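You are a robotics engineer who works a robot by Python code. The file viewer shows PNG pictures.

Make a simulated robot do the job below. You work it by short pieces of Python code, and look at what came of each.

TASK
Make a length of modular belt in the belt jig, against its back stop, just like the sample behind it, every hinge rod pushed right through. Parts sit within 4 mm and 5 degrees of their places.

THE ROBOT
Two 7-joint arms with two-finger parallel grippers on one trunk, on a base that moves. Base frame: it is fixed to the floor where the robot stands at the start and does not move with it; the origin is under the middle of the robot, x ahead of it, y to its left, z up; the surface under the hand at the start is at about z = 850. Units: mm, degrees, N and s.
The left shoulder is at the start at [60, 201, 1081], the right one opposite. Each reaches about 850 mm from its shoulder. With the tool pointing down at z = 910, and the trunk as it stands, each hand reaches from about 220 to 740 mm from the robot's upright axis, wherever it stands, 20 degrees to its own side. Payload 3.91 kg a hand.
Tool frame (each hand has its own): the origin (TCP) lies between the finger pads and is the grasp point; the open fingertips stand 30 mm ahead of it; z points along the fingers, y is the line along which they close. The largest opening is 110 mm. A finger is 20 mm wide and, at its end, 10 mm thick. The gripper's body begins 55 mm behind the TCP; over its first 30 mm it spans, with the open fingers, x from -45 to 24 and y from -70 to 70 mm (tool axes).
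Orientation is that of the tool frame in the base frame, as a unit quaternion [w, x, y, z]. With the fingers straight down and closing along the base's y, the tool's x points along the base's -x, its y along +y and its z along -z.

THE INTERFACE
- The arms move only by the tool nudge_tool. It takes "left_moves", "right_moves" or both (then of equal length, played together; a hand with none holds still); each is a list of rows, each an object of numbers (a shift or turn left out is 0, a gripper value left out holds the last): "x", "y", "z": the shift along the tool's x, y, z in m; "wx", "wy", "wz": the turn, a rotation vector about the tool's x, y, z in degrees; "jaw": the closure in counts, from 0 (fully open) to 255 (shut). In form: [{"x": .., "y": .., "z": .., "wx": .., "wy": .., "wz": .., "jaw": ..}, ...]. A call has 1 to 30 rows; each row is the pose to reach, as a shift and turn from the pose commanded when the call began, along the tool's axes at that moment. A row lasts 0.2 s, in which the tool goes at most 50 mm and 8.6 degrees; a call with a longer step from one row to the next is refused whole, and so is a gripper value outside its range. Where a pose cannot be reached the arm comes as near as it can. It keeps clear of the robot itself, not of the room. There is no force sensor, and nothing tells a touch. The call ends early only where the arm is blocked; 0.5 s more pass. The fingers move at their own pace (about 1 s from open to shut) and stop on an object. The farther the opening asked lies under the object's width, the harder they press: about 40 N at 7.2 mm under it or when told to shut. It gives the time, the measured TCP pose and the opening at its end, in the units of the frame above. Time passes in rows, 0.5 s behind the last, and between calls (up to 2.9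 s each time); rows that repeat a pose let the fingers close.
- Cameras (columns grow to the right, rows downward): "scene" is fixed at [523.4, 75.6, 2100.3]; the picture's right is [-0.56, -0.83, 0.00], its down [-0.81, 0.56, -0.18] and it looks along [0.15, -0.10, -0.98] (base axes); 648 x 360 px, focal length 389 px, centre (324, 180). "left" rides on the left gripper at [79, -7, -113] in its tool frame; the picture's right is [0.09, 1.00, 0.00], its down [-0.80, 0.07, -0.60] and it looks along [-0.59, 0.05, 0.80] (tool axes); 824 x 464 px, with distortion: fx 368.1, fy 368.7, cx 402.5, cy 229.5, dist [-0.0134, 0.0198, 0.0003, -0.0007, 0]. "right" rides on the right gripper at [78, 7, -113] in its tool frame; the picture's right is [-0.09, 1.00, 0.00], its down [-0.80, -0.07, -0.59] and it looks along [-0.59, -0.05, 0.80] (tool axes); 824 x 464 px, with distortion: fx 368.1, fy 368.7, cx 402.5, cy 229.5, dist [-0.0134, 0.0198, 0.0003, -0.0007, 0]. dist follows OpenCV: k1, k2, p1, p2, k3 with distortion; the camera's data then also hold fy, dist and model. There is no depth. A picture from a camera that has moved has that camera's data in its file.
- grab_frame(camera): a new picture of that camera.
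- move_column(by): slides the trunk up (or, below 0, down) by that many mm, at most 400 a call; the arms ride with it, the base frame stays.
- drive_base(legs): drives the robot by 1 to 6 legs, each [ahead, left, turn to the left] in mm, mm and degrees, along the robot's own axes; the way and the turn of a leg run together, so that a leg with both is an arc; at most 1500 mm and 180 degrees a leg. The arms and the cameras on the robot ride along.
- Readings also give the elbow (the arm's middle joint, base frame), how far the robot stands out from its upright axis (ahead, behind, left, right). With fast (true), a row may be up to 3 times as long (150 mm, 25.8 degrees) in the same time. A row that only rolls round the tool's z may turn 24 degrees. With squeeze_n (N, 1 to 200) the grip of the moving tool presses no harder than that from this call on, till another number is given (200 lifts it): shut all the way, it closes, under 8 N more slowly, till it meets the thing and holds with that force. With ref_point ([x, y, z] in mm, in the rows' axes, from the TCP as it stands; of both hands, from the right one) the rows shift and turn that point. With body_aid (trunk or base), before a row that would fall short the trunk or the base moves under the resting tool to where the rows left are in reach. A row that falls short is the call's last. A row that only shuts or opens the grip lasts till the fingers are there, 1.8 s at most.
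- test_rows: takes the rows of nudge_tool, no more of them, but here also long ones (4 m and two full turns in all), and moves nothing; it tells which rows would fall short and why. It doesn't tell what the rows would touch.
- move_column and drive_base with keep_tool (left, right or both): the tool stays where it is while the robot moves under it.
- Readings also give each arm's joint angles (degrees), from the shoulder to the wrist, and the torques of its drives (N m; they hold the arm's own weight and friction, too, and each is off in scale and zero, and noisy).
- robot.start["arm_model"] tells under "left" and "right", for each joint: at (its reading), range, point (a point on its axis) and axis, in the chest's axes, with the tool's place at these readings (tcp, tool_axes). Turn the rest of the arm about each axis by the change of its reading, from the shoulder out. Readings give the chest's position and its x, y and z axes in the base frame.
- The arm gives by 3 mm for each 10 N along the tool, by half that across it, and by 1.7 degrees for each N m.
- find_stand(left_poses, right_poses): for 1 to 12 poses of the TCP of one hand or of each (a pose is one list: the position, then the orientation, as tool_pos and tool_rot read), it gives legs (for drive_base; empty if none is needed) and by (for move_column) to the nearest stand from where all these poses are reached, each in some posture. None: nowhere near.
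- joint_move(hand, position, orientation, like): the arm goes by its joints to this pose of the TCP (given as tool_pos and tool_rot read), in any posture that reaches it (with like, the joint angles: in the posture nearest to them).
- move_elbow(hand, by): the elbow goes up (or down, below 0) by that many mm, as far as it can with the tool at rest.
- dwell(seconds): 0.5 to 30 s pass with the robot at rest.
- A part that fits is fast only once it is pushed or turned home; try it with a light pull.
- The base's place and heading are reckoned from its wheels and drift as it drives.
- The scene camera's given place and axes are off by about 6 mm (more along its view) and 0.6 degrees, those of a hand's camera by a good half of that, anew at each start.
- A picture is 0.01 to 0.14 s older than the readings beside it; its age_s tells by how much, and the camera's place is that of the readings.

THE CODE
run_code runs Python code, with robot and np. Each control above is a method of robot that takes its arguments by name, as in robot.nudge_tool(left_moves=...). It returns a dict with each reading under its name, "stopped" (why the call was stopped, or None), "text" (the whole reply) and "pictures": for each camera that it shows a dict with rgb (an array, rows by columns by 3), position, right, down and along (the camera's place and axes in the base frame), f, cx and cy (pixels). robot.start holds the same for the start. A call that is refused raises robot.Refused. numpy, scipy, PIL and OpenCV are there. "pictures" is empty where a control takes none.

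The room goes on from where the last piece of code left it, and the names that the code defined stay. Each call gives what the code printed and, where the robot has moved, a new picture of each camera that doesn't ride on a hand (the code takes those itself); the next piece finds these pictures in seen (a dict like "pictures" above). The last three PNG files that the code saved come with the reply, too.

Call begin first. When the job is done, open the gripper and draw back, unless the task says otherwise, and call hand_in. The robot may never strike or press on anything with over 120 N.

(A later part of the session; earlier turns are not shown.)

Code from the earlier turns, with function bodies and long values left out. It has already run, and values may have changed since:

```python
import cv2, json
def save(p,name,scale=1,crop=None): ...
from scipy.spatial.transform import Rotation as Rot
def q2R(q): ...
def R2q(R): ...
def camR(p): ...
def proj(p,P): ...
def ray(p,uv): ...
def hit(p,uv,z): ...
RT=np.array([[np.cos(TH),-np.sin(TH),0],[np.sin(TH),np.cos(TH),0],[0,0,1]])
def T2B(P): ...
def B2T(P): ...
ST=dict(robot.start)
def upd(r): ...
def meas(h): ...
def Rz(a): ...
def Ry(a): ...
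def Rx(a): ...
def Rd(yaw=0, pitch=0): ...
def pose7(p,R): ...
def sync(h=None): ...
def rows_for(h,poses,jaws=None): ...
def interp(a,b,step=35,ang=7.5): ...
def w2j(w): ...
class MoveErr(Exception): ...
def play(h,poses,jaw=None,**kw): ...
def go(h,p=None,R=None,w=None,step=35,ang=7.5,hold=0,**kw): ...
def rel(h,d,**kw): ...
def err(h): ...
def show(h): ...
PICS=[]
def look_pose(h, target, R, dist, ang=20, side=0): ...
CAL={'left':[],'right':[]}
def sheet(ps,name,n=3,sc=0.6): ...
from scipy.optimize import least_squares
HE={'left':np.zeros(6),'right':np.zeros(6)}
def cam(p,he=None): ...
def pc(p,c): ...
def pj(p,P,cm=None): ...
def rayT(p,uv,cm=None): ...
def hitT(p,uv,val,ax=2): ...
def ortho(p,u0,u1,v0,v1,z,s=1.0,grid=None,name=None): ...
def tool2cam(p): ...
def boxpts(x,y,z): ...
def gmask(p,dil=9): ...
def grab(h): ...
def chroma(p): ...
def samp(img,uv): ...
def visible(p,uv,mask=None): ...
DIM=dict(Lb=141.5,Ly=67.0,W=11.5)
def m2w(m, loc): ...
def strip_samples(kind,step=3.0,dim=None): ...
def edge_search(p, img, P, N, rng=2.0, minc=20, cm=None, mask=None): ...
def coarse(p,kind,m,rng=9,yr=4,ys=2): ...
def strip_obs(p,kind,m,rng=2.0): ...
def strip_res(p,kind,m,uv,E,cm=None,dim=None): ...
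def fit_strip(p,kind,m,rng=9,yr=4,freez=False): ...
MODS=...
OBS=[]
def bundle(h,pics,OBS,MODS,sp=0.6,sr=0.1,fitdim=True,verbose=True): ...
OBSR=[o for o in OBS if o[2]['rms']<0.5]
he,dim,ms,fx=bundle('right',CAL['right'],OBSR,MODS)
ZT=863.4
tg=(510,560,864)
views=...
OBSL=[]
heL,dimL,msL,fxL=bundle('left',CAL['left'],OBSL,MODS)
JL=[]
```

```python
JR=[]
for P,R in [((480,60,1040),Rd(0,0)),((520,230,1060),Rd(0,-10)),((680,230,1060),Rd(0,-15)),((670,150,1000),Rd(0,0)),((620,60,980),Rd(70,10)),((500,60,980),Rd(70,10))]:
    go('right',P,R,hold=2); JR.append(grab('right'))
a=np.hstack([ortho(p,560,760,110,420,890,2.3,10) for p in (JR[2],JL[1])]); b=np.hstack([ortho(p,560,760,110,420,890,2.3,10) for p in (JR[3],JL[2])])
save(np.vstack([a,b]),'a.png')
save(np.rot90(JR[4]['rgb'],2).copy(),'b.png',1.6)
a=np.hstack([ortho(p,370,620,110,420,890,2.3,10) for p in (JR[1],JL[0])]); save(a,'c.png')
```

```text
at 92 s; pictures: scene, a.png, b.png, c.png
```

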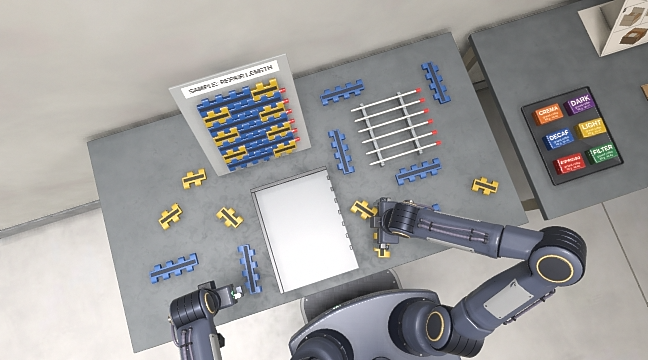

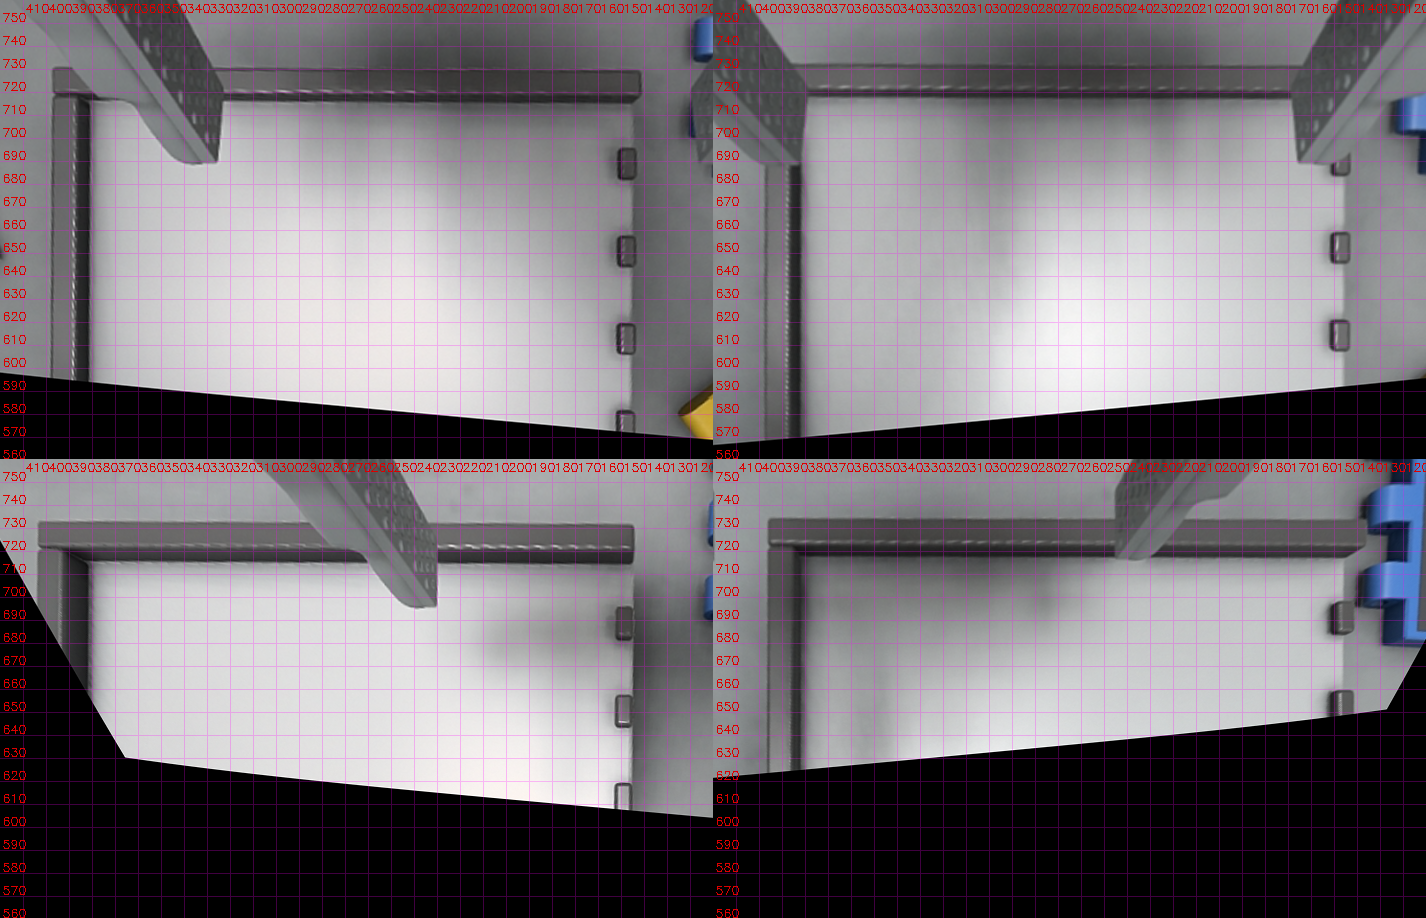

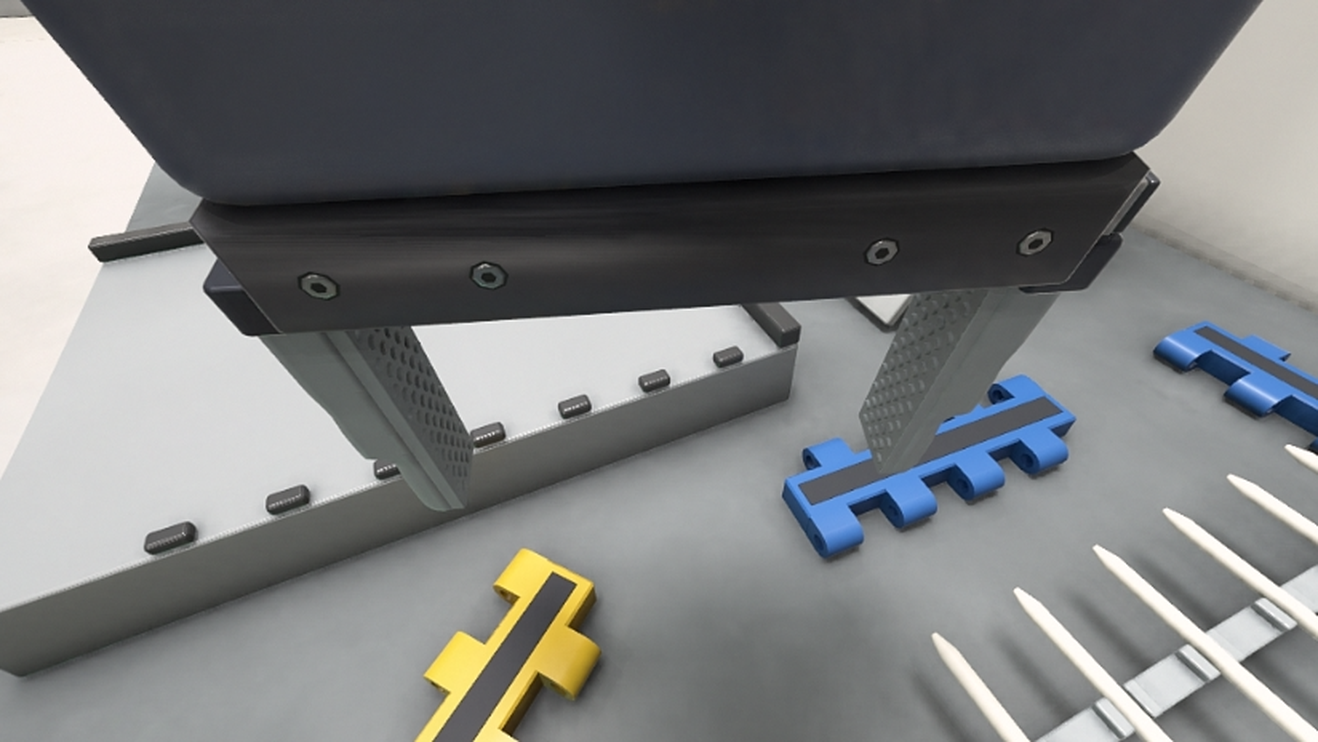

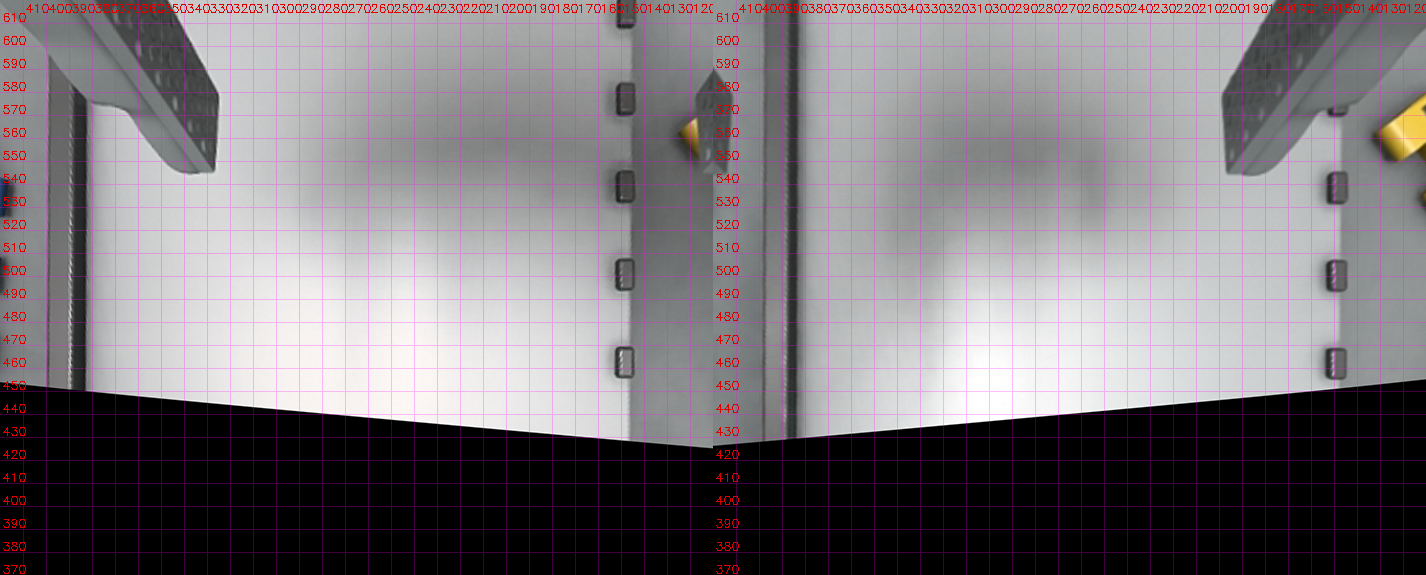

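```python
ZT=863.7; DIM.update(Lb=142.85,Ly=67.0,W=11.6)
def planeview(p,O,ex,ey,xr,yr,s,grid=None):
    xs=xr[0]+np.arange(int((xr[1]-xr[0])*s))/s; ys=yr[1]-np.arange(int((yr[1]-yr[0])*s))/s
    X,Y=np.meshgrid(xs,ys); P=np.asarray(O,float)+X[...,None]*np.asarray(ex,float)+Y[...,None]*np.asarray(ey,float)
    uv=pj(p,P).astype(np.float32); im=cv2.remap(p['rgb'],uv[...,0],uv[...,1],cv2.INTER_CUBIC)
    if grid:
        ov=im.copy(); gx=np.arange(np.ceil(xr[0]/grid)*grid,xr[1],grid); gy=np.arange(np.ceil(yr[0]/grid)*grid,yr[1],grid)
        for x in gx: k=int(round((x-xr[0])*s)); cv2.line(ov,(k,0),(k,im.shape[0]),(255,0,255),1)
        for y in gy: k=int(round((yr[1]-y)*s)); cv2.line(ov,(0,k),(im.shape[1],k),(255,0,255),1)
        im=cv2.addWeighted(im,0.7,ov,0.3,0)
        for x in gx: cv2.putText(im,'%g'%x,(int(round((x-xr[0])*s))+2,12),0,0.4,(255,30,30),1)
        for y in gy: cv2.putText(im,'%g'%y,(2,int(round((yr[1]-y)*s))-2),0,0.4,(255,30,30),1)
    return im
go('right',(500,0,1020),Rd(30,0))
go('right',(492,-84,925),Rd(0,-12),hold=2); pA=grab('right')
f=fit_strip(pA,'b',(479.3,-84.4,ZT,0.44),4,2,freez=True); print(f['m'],f['rms']); m=f['m']; Rm=Rz(m[3])
a=planeview(pA,m[:3],-Rm[:,1],Rm[:,0],(-85,85),(-32,32),8,5); save(a,'a.png')
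go('right',(480,-120,1000),Rd(0,0))
go('right',(480,-185,925),Rd(90,15),hold=2); pB=grab('right')
f=fit_strip(pB,'b',(479.3,-84.4,ZT,0.44),4,2); print(f['m'],f['rms']); m=f['m']; Rm=Rz(m[3])
b=planeview(pB,m2w(m,(0,-75.3,0)),Rm[:,0],(0,0,1),(-32,32),(-20,8),20,2); save(b,'b.png')
save(np.rot90(pB['rgb'],2).copy(),'c.png',1.6)
go('right',(480,-185,1020))
```

```text
Traceback (most recent call last):
  File "code16", line 17, in <module>
    f=fit_strip(pA,'b',(479.3,-84.4,ZT,0.44),4,2,freez=True); print(f['m'],f['rms']); m=f['m']; Rm=Rz(m[3])
                                                                    ~^^^^^
TypeError: 'NoneType' object is not subscriptable
at 96 s; pictures: scene
```

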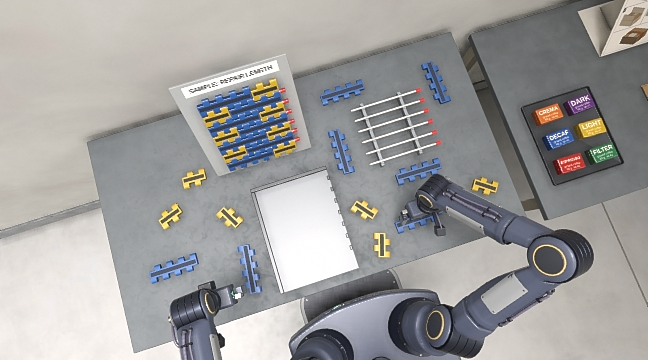

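```python
go('right',(520,-84,935),Rd(0,-10),hold=2); pA=grab('right')
f=fit_strip(pA,'b',(479.3,-84.4,ZT,0.44),4,2,freez=True); print(f['m'],f['rms']); m=f['m']; Rm=Rz(m[3])
a=planeview(pA,m[:3],-Rm[:,1],Rm[:,0],(-85,85),(-32,32),8,5); save(a,'a.png')
go('right',(480,-120,1000),Rd(0,0))
go('right',(480,-185,925),Rd(90,15),hold=2); pB=grab('right')
go('right',(480,-185,1020))
f=fit_strip(pB,'b',(479.3,-84.4,ZT,0.44),4,2); print(f['m'],f['rms']); m=f['m']; Rm=Rz(m[3])
b=planeview(pB,m2w(m,(0,-75.3,0)),Rm[:,0],(0,0,1),(-32,32),(-20,8),20,2); save(b,'b.png')
save(np.rot90(pB['rgb'],2).copy(),'c.png',1.6)
```

```text
[479.37802103 -84.92085381 863.97738531   0.46239671] 0.08154012320098997
[479.56377958 -85.4235205  863.7          0.35488309] 0.05228810507276889
at 102 s; pictures: scene, a.png, b.png, c.png
```

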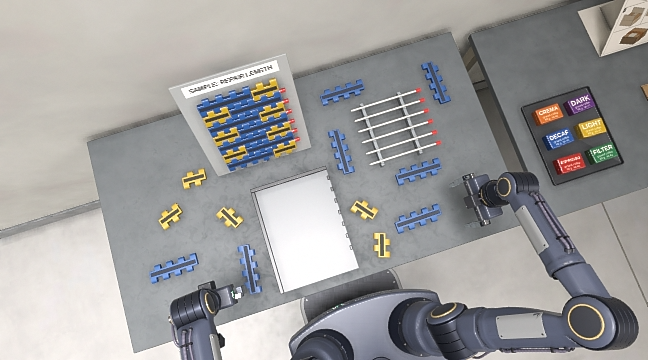

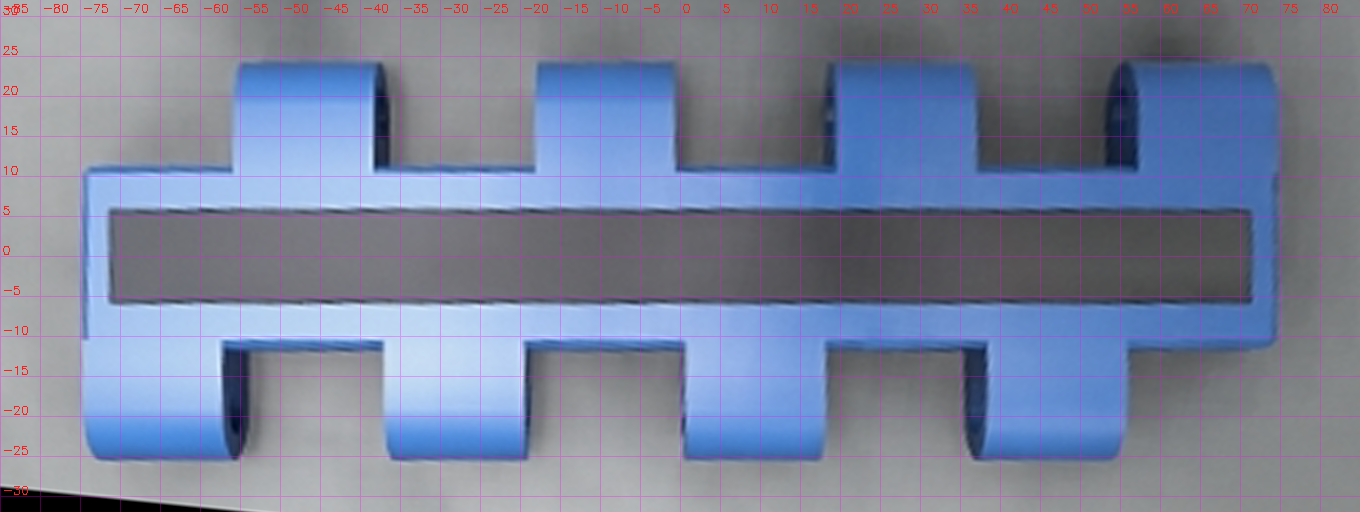

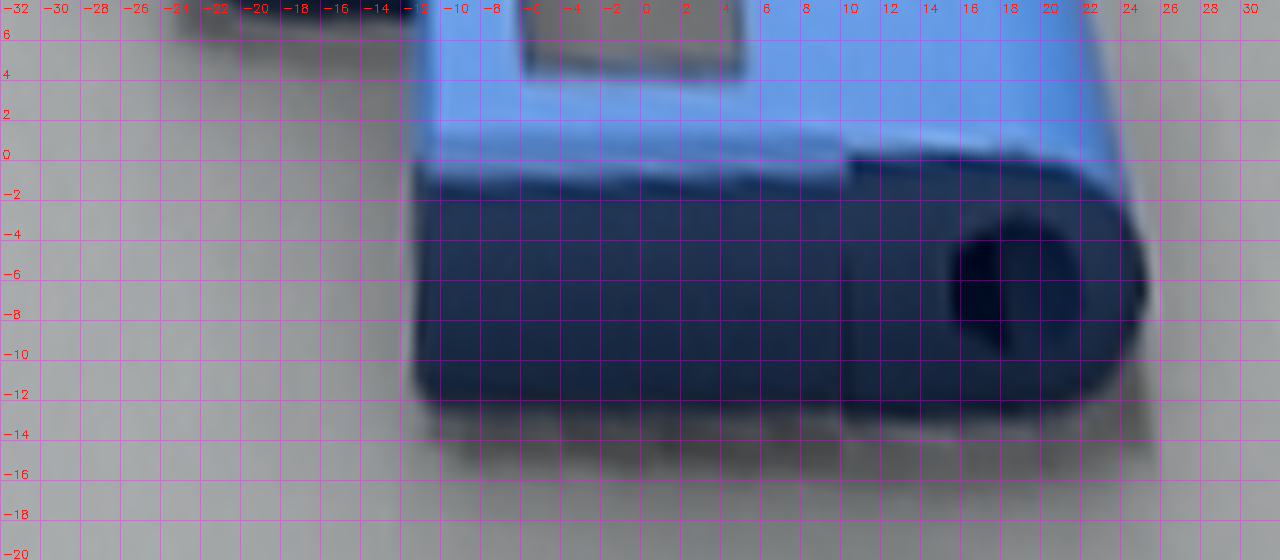

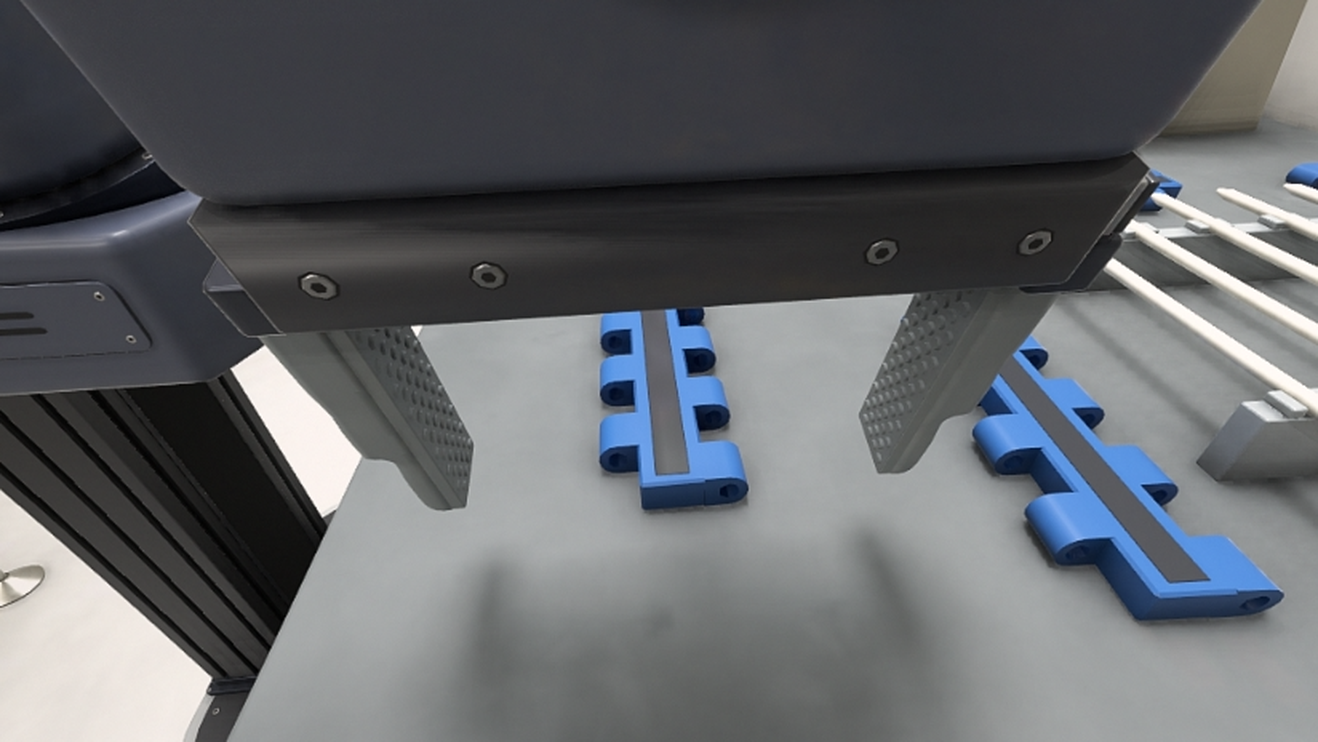

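```python
S=seen['scene']; S['hand']='scene'
ortho(S,0,500,-200,560,925,1.8,50,'a.png')
go('right',(600,-150,1080),Rd(30,0))
RV=[]
for P,R in [((740,-110,1080),Rd(0,10)),((760,-230,1060),Rd(0,20)),((740,20,1080),Rd(0,20))]:
    go('right',P,R,hold=2); RV.append(grab('right')); show('right')
a=ortho(RV[0],660,1000,-350,120,895,3,20,'b.png')
sheet(RV,'c.png',2,0.9)
go('right',(560,-100,1080),Rd(0,0))
```

```text
right pos [ 738.3 -111.7 1078.8] err [-1.71 -1.74 -1.2 ] [0.15 0.17 0.11] w 110.0 q [20.7, 41.4, 36.6, 61.2, -45.0, 78.5, 12.6]
right pos [ 758.9 -233.5 1058.7] err [-1.06 -3.51 -1.3 ] [0.05 0.34 0.15] w 110.0 q [33.6, 42.0, 36.8, 57.4, -42.8, 66.3, -2.5]
right pos [ 738.9   19.3 1078.7] err [-1.12 -0.71 -1.3 ] [-0.04  0.33  0.02] w 110.0 q [8.1, 39.4, 33.8, 74.5, -50.7, 65.0, 33.1]
at 111 s; pictures: scene, a.png, b.png, c.png
```

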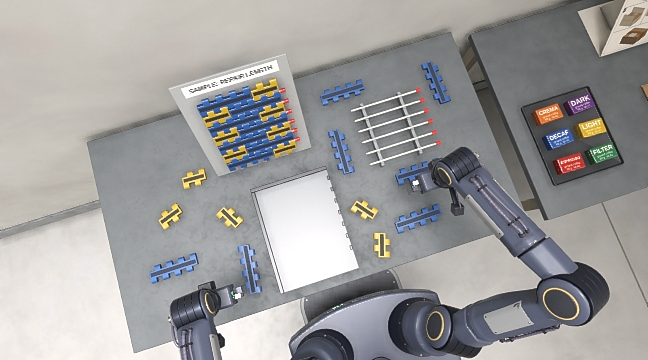

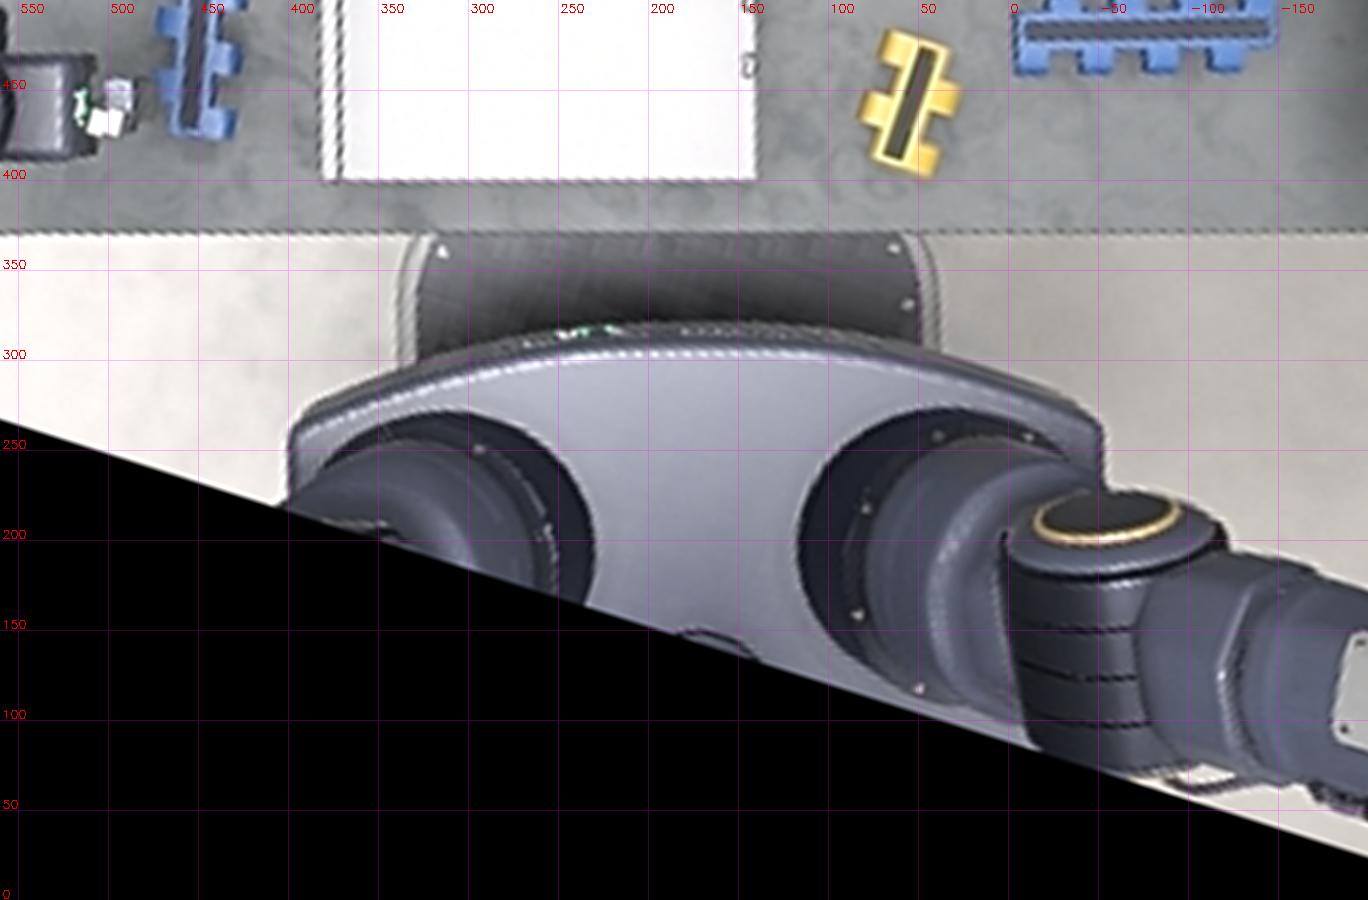

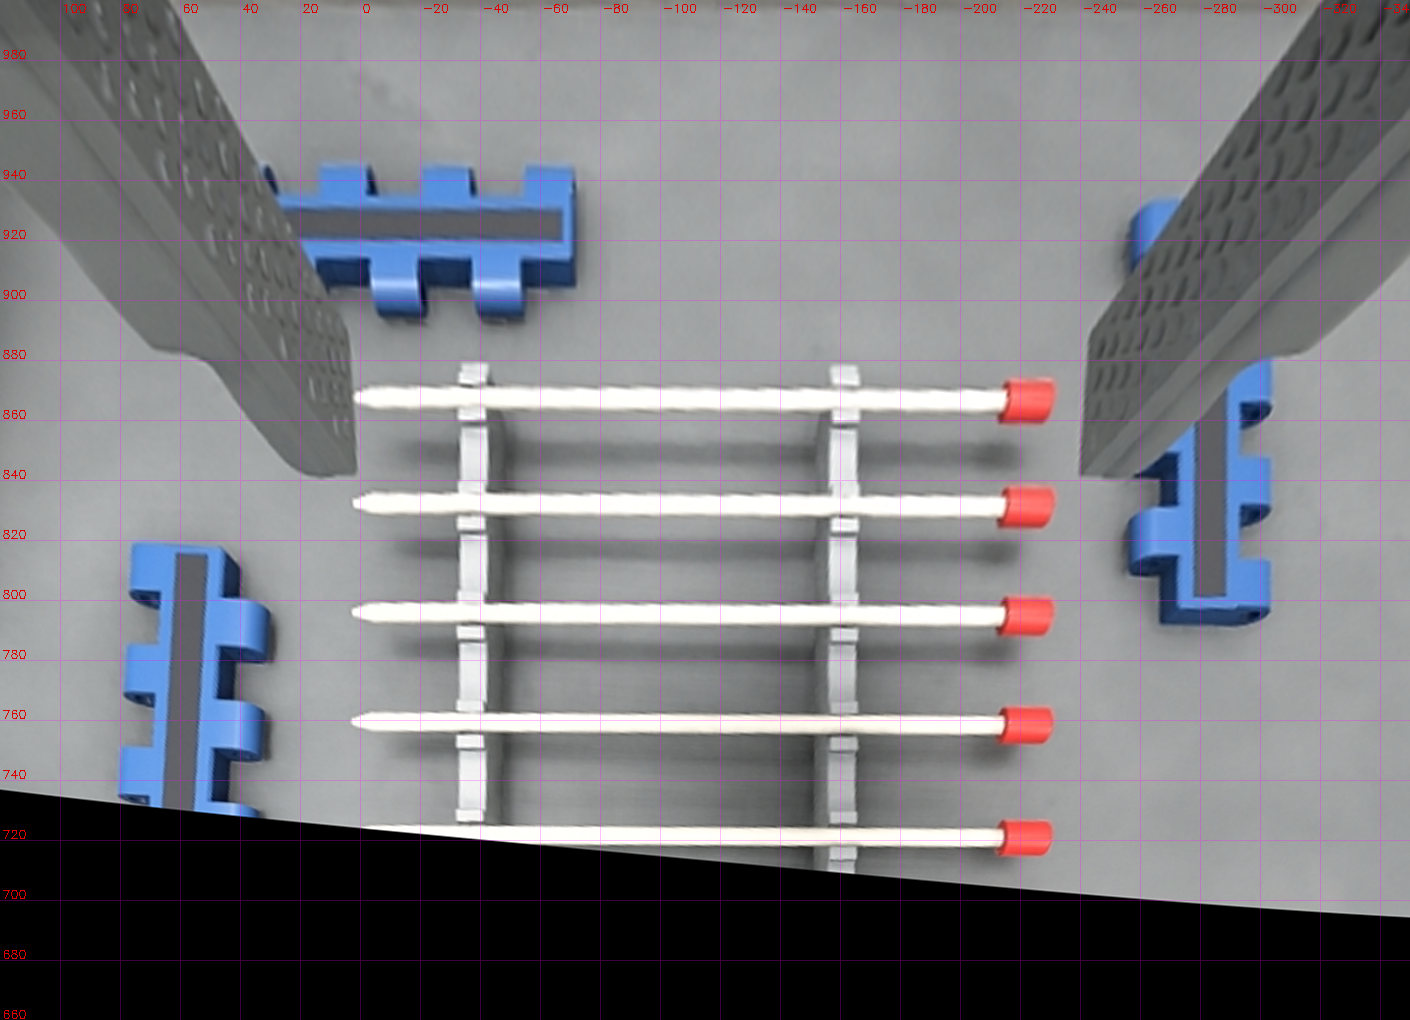

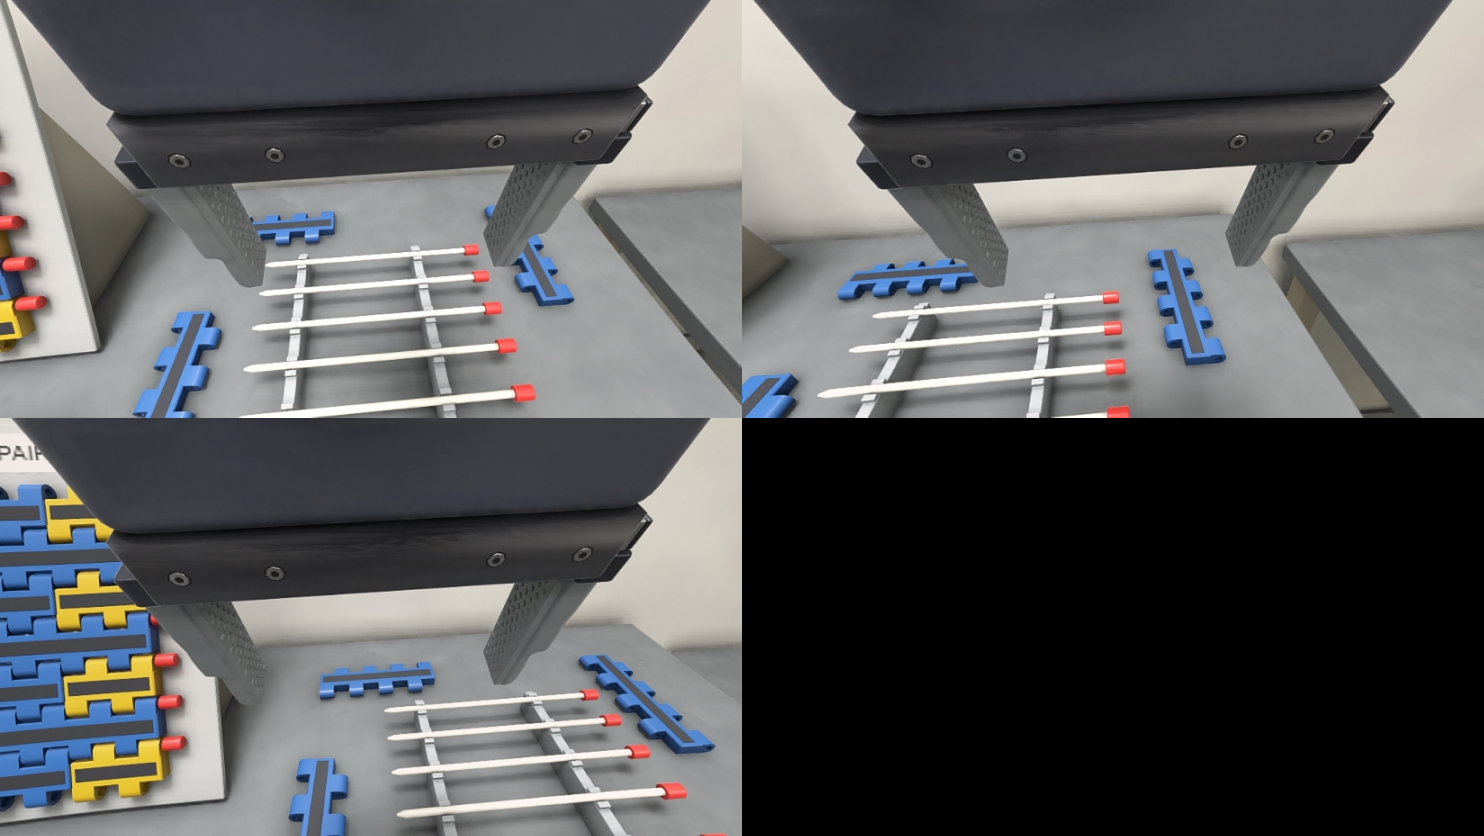

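```python
def overlay_f(p,crop=(300,100,520,280),sc=3):
    cm=tool2cam(p); w=p['w']/2
    im=cv2.resize(p['rgb'],None,fx=sc,fy=sc,interpolation=cv2.INTER_CUBIC)
    for s in(1,-1):
        pts=np.array([(10,s*w,-20),(10,s*w,30),(-10,s*w,30),(-10,s*w,-20),(-10,s*w,30),(10,s*w,30),(10,s*(w+10),30),(10,s*(w+10),0)],float)
        uv=(pc(p,(pts-cm[0])@cm[1])+0.5)*sc-0.5
        cv2.polylines(im,[(uv*16).round().astype(np.int32)],False,(255,0,0),1,cv2.LINE_AA,4)
    return np.rot90(im[crop[1]*sc:crop[3]*sc,crop[0]*sc:crop[2]*sc],2).copy()
FP={}
rowsim=[]
for h in('left','right'):
    ims=[]
    for w in(63,25,0):
        go(h,w=w,hold=1); p=grab(h); FP[h,w]=p; print(h,w,p['w']); ims.append(overlay_f(p,(290,120,520,270),2))
    rowsim.append(np.hstack(ims))
save(np.vstack(rowsim),'a.png')
save(np.hstack([overlay_f(FP[h,25],(340,130,470,230),5) for h in('left','right')]),'b.png')
```

```text
left 63 62.8
left 25 24.9
left 0 0.0
right 63 62.8
right 25 24.8
right 0 0.0
at 119 s; pictures: scene, a.png, b.png
```

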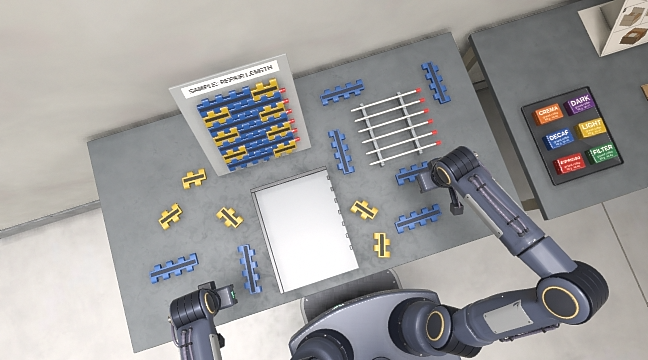

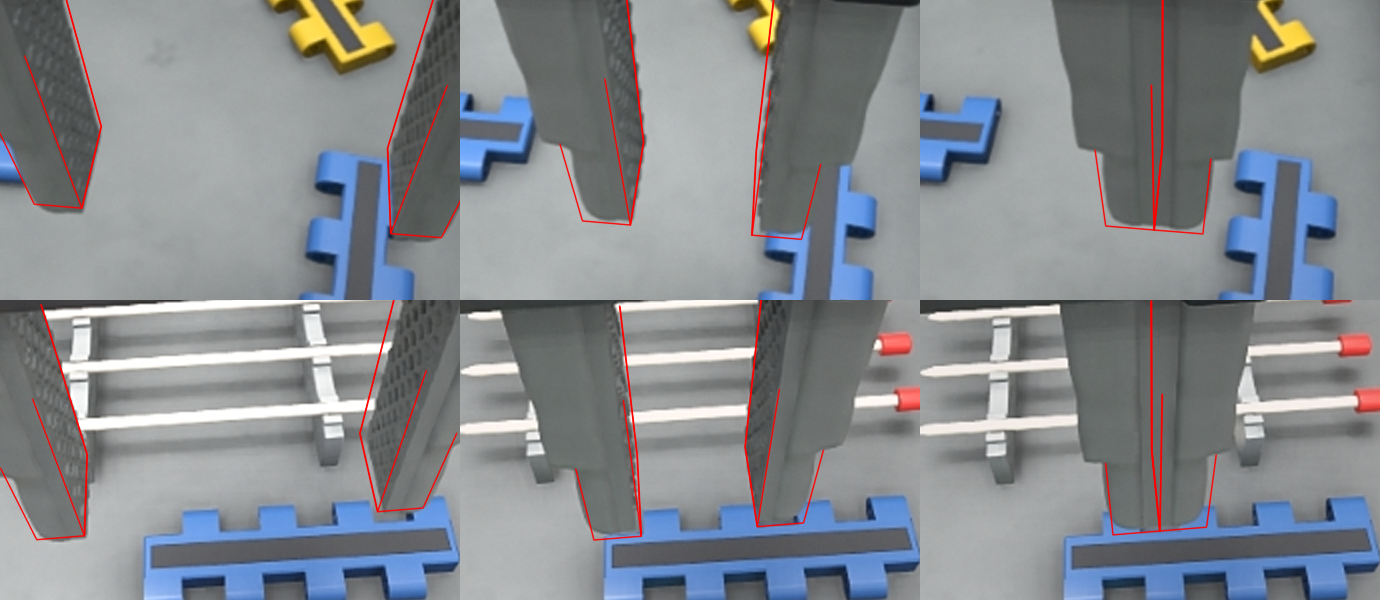

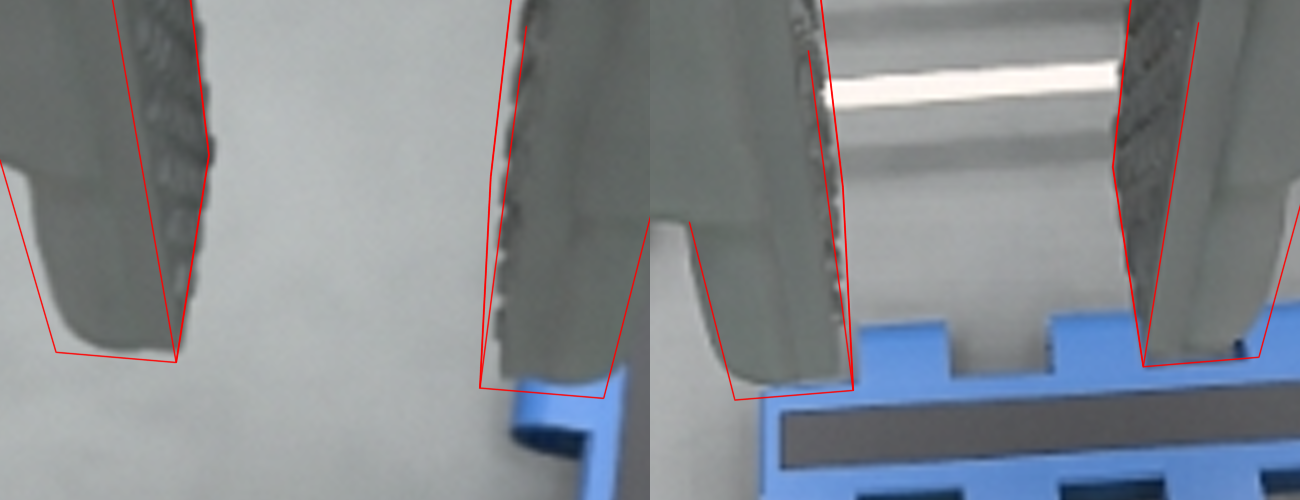

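```python
go('right',(560,-230,1000),Rd(0,0))
rowsim=[]
for h in('left','right'):
    ims=[]
    for w in(110,63,25,0):
        go(h,w=w,hold=1); upd(robot.dwell(seconds=1)); p=grab(h); FP[h,w]=p; cm=tool2cam(p)
        sub=[]
        for s in(1,-1):
            c=pc(p,((np.array([[0,s*(p['w']/2+3),30.]])-cm[0])@cm[1]))[0].round().astype(int)
            sub.append(overlay_f(p,(c[0]-22,c[1]-35,c[0]+22,c[1]+35),4))
        ims.append(np.hstack(sub))
    rowsim.append(np.hstack(ims))
save(np.vstack(rowsim),'a.png')
```

```text
at 139 s; pictures: scene, a.png
```

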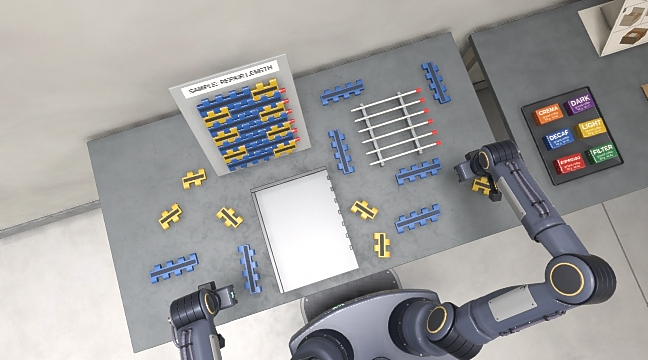

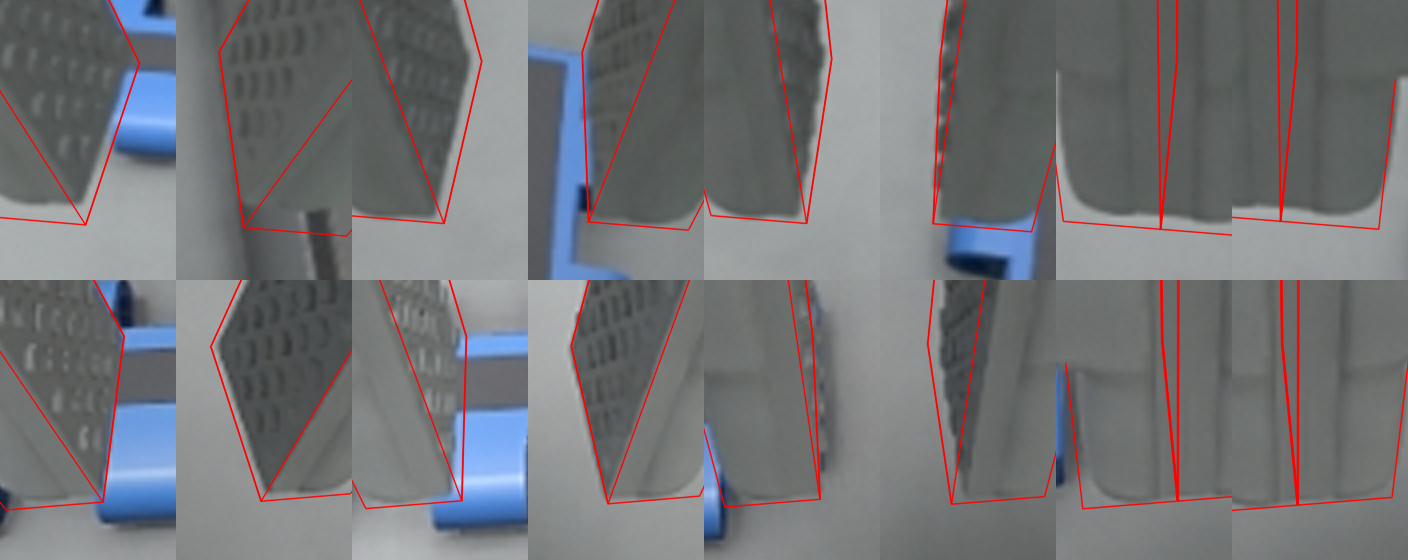

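```python
TC={}
for h in('left','right'):
    ps=[p for p in PICS if p['hand']==h]
    cs=[];rs=[]
    for p in ps:
        C,Rn=cam(p,np.zeros(6)); t,R=p['tool']; cs.append(R.T@(C-t)); rs.append(R.T@Rn)
    cs=np.array(cs); rm=Rot.from_matrix(np.array(rs)); mean=rm.mean()
    print(h,len(ps),cs.mean(0).round(2),cs.std(0).round(2),(mean.inv()*rm).as_rotvec(degrees=True).std(0).round(3))
    print(cs[-8:].round(1))
    TC[h]=(cs.mean(0),mean.as_matrix())
r=robot.grab_frame(camera='right'); print(r.keys()); print(r['text']); print(r['pictures']['right']['position'],PICS[-1]['position'])
```

```text
left 26 [  78.18   -7.33 -113.1 ] [0.79 0.77 0.91] [0.08  0.076 0.082]
[[  77.8   -7.  -112.3]
 [  79.3   -7.5 -110.7]
 [  78.2   -8.4 -112.9]
 [  78.6   -7.7 -113.4]
 [  77.2   -6.9 -113.2]
 [  79.2   -7.1 -113.7]
 [  79.1   -7.3 -113.5]
 [  77.7   -7.1 -113.3]]
right 35 [  78.83    6.89 -112.89] [0.87 0.72 0.9 ] [0.081 0.076 0.061]
[[  79.     7.  -112.7]
 [  79.5    5.9 -112.8]
 [  77.8    7.3 -113.5]
 [  77.8    7.3 -113.5]
 [  78.5    6.3 -113.6]
 [  78.3    7.  -112.6]
 [  78.1    6.2 -112.1]
 [  78.1    6.1 -112.2]]
dict_keys(['stopped', 'text', 'taken', 'pictures'])
taken
[ 395.6 -353.3 1112.6] [ 395.6 -353.3 1112.6]
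at 139 s; pictures: none, as the robot has not moved
```

```python
def fused(p):
    if 'tl' not in p:
        c0,R0c=TC[p['hand']]; Rn=RT.T@camR(p); C=B2T(p['position'])
        R2=Rn@R0c.T; t,R=p['tool']
        Rf=Rot.from_matrix(np.array([R,R2])).mean().as_matrix(); t2=C-Rf@c0
        p['tl']=((t+t2)/2,Rf)
    return p['tl']
def tool2cam(p,he=None):
    h=p['hand']; c0,Rc=TC[h]; he=HE[h] if he is None else he
    return c0+Rc@he[:3], Rc@Rot.from_rotvec(np.radians(he[3:])).as_matrix()
def cam(p,he=None):
    if p.get('hand','scene')=='scene': return B2T(p['position']),RT.T@camR(p)
    t,R=fused(p); c,Rc=tool2cam(p,he)
    return t+R@c,R@Rc
for p in PICS: p.pop('gm',None)
heR,dimR,msR,fx=bundle('right',CAL['right'],OBSR,MODS,0.4,0.05)
heL,dimL,msL,fx=bundle('left',CAL['left'],OBSL,MODS,0.4,0.05)
HE['right']=heR;HE['left']=heL
rowsim=[]
for h in('left','right'):
    ims=[]
    for w in(110,63,25,0):
        p=FP[h,w]; cm=tool2cam(p); sub=[]
        for s in(1,-1):
            c=pc(p,((np.array([[0,s*(p['w']/2+3),30.]])-cm[0])@cm[1]))[0].round().astype(int)
            sub.append(overlay_f(p,(c[0]-22,c[1]-35,c[0]+22,c[1]+35),4))
        ims.append(np.hstack(sub))
    rowsim.append(np.hstack(ims))
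save(np.vstack(rowsim),'a.png')
```

```text
he [ 0.1   1.25 -1.74 -0.26 -0.07 -0.04] sd [0.34 0.49 0.81 0.04 0.06 0.07 0.72 0.28 0.15 0.03]
{'Lb': np.float64(143.28404619393226), 'Ly': np.float64(67.38375262533988), 'W': np.float64(11.651386004386532)}
{'b1': array([479.25, -84.46, 863.58,   0.47]), 'b2': array([ 621.72, -139.13,  863.58,   -1.38]), 'y1': array([436.74,  53.42, 863.58,  70.95]), 'y2': array([558.34,  68.84, 863.58, -52.02]), 'y3': array([ 510.33, -325.37,  863.58,  -36.98])}
edge rms 0.14751130155094666
[-0.84 -0.05 -0.15 -0.01  0.01 -0.04] 
[ 0.04  0.62  0.45 -0.03 -0.01  0.02] 
[ 0.   -0.32 -0.36  0.02 -0.    0.05] 
[ 0.32 -0.03  0.35  0.01 -0.02 -0.  ] 
[ 0.14 -0.07 -0.07 -0.01 -0.    0.06] 
[-0.85  0.24 -0.56  0.02 -0.    0.02] 
[ 0.19  0.41 -0.05  0.   -0.03 -0.03] 
[ 0.29  0.06  0.35 -0.02 -0.03  0.04] 
[-0.3  -0.02 -0.36 -0.02  0.   -0.01] 
[-0.21 -0.02 -0.21  0.    0.   -0.01] 
[ 0.69 -0.08  0.33 -0.   -0.02  0.  ] 
[ 0.28 -0.9  -0.14  0.01  0.01 -0.04] 
[-0.36  0.01  0.75  0.02  0.01 -0.03] 
he [ 0.27 -0.15  4.76 -0.18  0.42  0.11] sd [0.37 0.58 0.96 0.05 0.07 0.09 0.84 0.3  0.15 0.03]
{'Lb': np.float64(143.26179929751675), 'Ly': np.float64(67.19137391773819), 'W': np.float64(11.522099124045432)}
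{'b3': array([572.92, 694.94, 863.64,  -0.26]), 'b4': array([497.01, 470.47, 863.64,  84.3 ]), 'y4': array([445.82, 648.27, 863.64, -60.65]), 'y5': array([670.6 , 485.32, 863.64, -61.24]), 'y6': array([733.78, 664.97, 863.64,  19.15])}
edge rms 0.14735593479028805
[ 0.01 -0.13 -0.14 -0.01  0.    0.01] [ 1.86 -0.3   0.42]
[-0.07 -0.16  0.32  0.01  0.02 -0.02] [1.8  0.63 2.11]
[ 0.22 -0.19  0.48  0.05 -0.07  0.04] [1.49 1.18 1.57]
[-0.18 -0.21 -0.69 -0.01  0.04 -0.01] [1.27 1.49 0.04]
[-0.07 -0.37  0.16 -0.02  0.   -0.05] [ 0.49  1.88 -0.2 ]
[ 0.32  0.11  0.97  0.   -0.   -0.08] [ 2.08 -0.01  0.98]
[ 0.92  0.02  0.07 -0.    0.01  0.  ] [1.81 0.77 0.21]
[-0.23  0.52 -0.43  0.04 -0.06 -0.01] [-0.07  0.24  0.58]
[-0.09 -0.19 -0.2  -0.01 -0.01 -0.  ] [1.74 1.36 0.34]
[-0.23 -0.13 -0.35 -0.03  0.03 -0.  ] [2.27 0.04 0.03]
[-0.26  0.53  0.56 -0.02  0.03  0.06] [1.13 0.87 1.22]
[ 0.22  0.38 -0.39 -0.08 -0.02  0.06] [ 1.35 -0.34 -0.38]
[-0.01  0.18  0.03  0.   -0.01  0.03] [ 0.82 -0.02  0.52]
at 139 s; pictures: a.png
```

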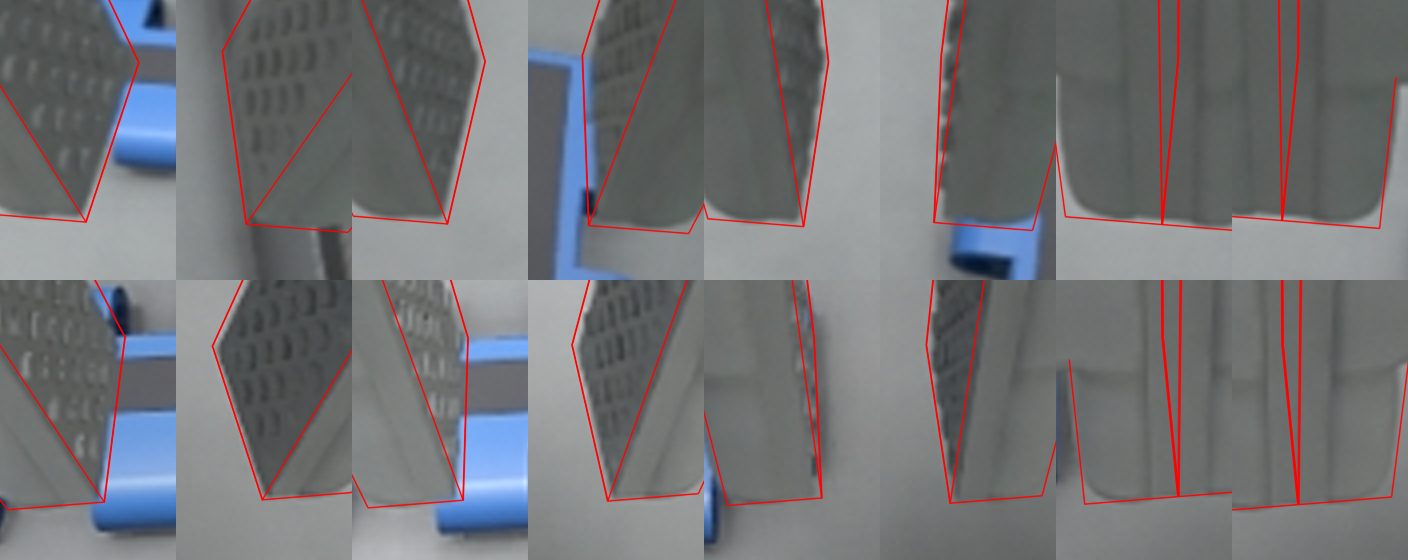

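```python
ZT=863.6; DIM.update(Lb=143.25,Ly=67.3,W=11.6)
MODS.update({'b5':('b',(955,10,ZT,0)),'b6':('b',(891,-301,ZT,90)),'b7':('b',(761,76,ZT,88)),'y7':('y',(826,560,ZT,0))})
for n in('b5','b6','b7'):
    for p in RV:
        f=fit_strip(p,'b',MODS[n][1],9,6)
        if f: print(n,f['m'].round(1),f['n'],f['ends'],round(f['rms'],2))
go('left',w=110); go('right',(560,-150,1060),Rd(0,0),w=110)
r=upd(robot.drive_base(legs=[[-10,-175,0],[0,0,25]])); sync()
print(ST['robot x, y, heading'],B2T(ST['chest position'])); show('left'); show('right')
```

```text
b5 [956.8   8.8 863.6  -0.3] 59 [0, 6] 0.4
b5 [957.2   6.5 863.6  -0.1] 72 [6, 0] 0.43
b5 [958.5   9.5 863.6  -0.3] 106 [6, 6] 0.43
b6 [ 891.1 -303.2  863.6   89.6] 37 [6, 0] 0.16
b6 [ 891.1 -304.   863.6   89.7] 106 [6, 6] 0.22
b6 [ 891.8 -302.6  863.6   89.7] 105 [6, 5] 0.29
b7 [762.9  77.9 863.6  87. ] 66 [0, 6] 0.09
b7 [763.9  76.3 863.6  86.9] 20 [0, 6] 0.1
b7 [764.7  78.5 863.6  86.9] 50 [0, 6] 0.11
STOPPED: stopped in leg 2: the robot was blocked (the scanner: something stands in the base's way); the commanded pose is now the measured one
[114.9, -29.0, -0.6] [ 118.49205872    5.06280759 1082.4       ]
left pos [ 334.8  415.5 1079.1] err [0. 0. 0.] [0. 0. 0.] w 110.0 q [1.4, -5.1, -10.0, 113.6, -22.1, 68.8, -4.1]
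right pos [ 622.7 -199.5 1056. ] err [0. 0. 0.] [0. 0. 0.] w 110.3 q [38.2, 16.9, 35.6, 96.6, -31.9, 71.1, 7.1]
at 147 s; pictures: scene
```

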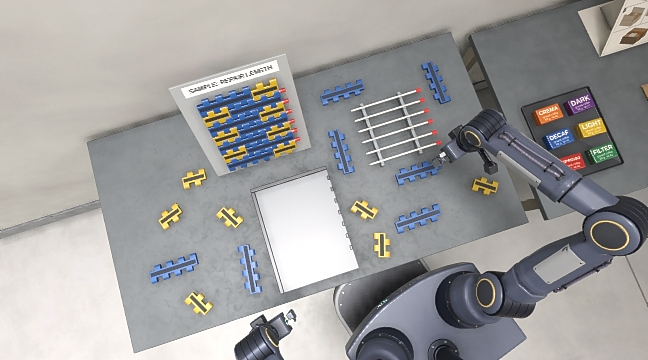

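```python
S=seen['scene']; S['hand']='scene'
ortho(S,0,500,-450,350,900,1.6,50,'a.png')
def test(h,poses):
    r=robot.test_rows(**{h+'_moves':rows_for(h,poses)}); print(r['text']); return r
SL=18.9
def grip_pose(m,bc,pitch=0,tipclr=2.5,up=0):
    # tool pose for gripping near-side knuckles around local b=bc; m z = module top
    R=Rd(m[3],pitch); s,c=np.sin(np.radians(pitch)),np.cos(np.radians(pitch))
    Rl=Rd(0,pitch)
    # foremost and lowest fingertip corners
    cor=np.array([[10,0,30],[-10,0,30.]])@Rl.T
    loc=np.array([-13.5-cor[:,0].max(),bc,-13.4+tipclr-cor[:,2].min()+up])
    return m2w(m,loc),R
for m,bc,pt in [((891.3,-303.3,ZT,89.7),47.25,0),((891.3,-303.3,ZT,-90.3),-28.35,15),((957.5,8.5,ZT,-0.3),9.45,25)]:
    P,R=grip_pose(m,bc,pt); print(P.round(1)); test('right',[(P+[0,0,80],R),(P,R)])
```

```text
[ 843.9 -326.6  882.7]
every row is in reach
[ 863.1 -272.2  884.3]
every row is in reach
[922.3  18.1 884.1]
every row is in reach
at 147 s; pictures: scene, a.png
```

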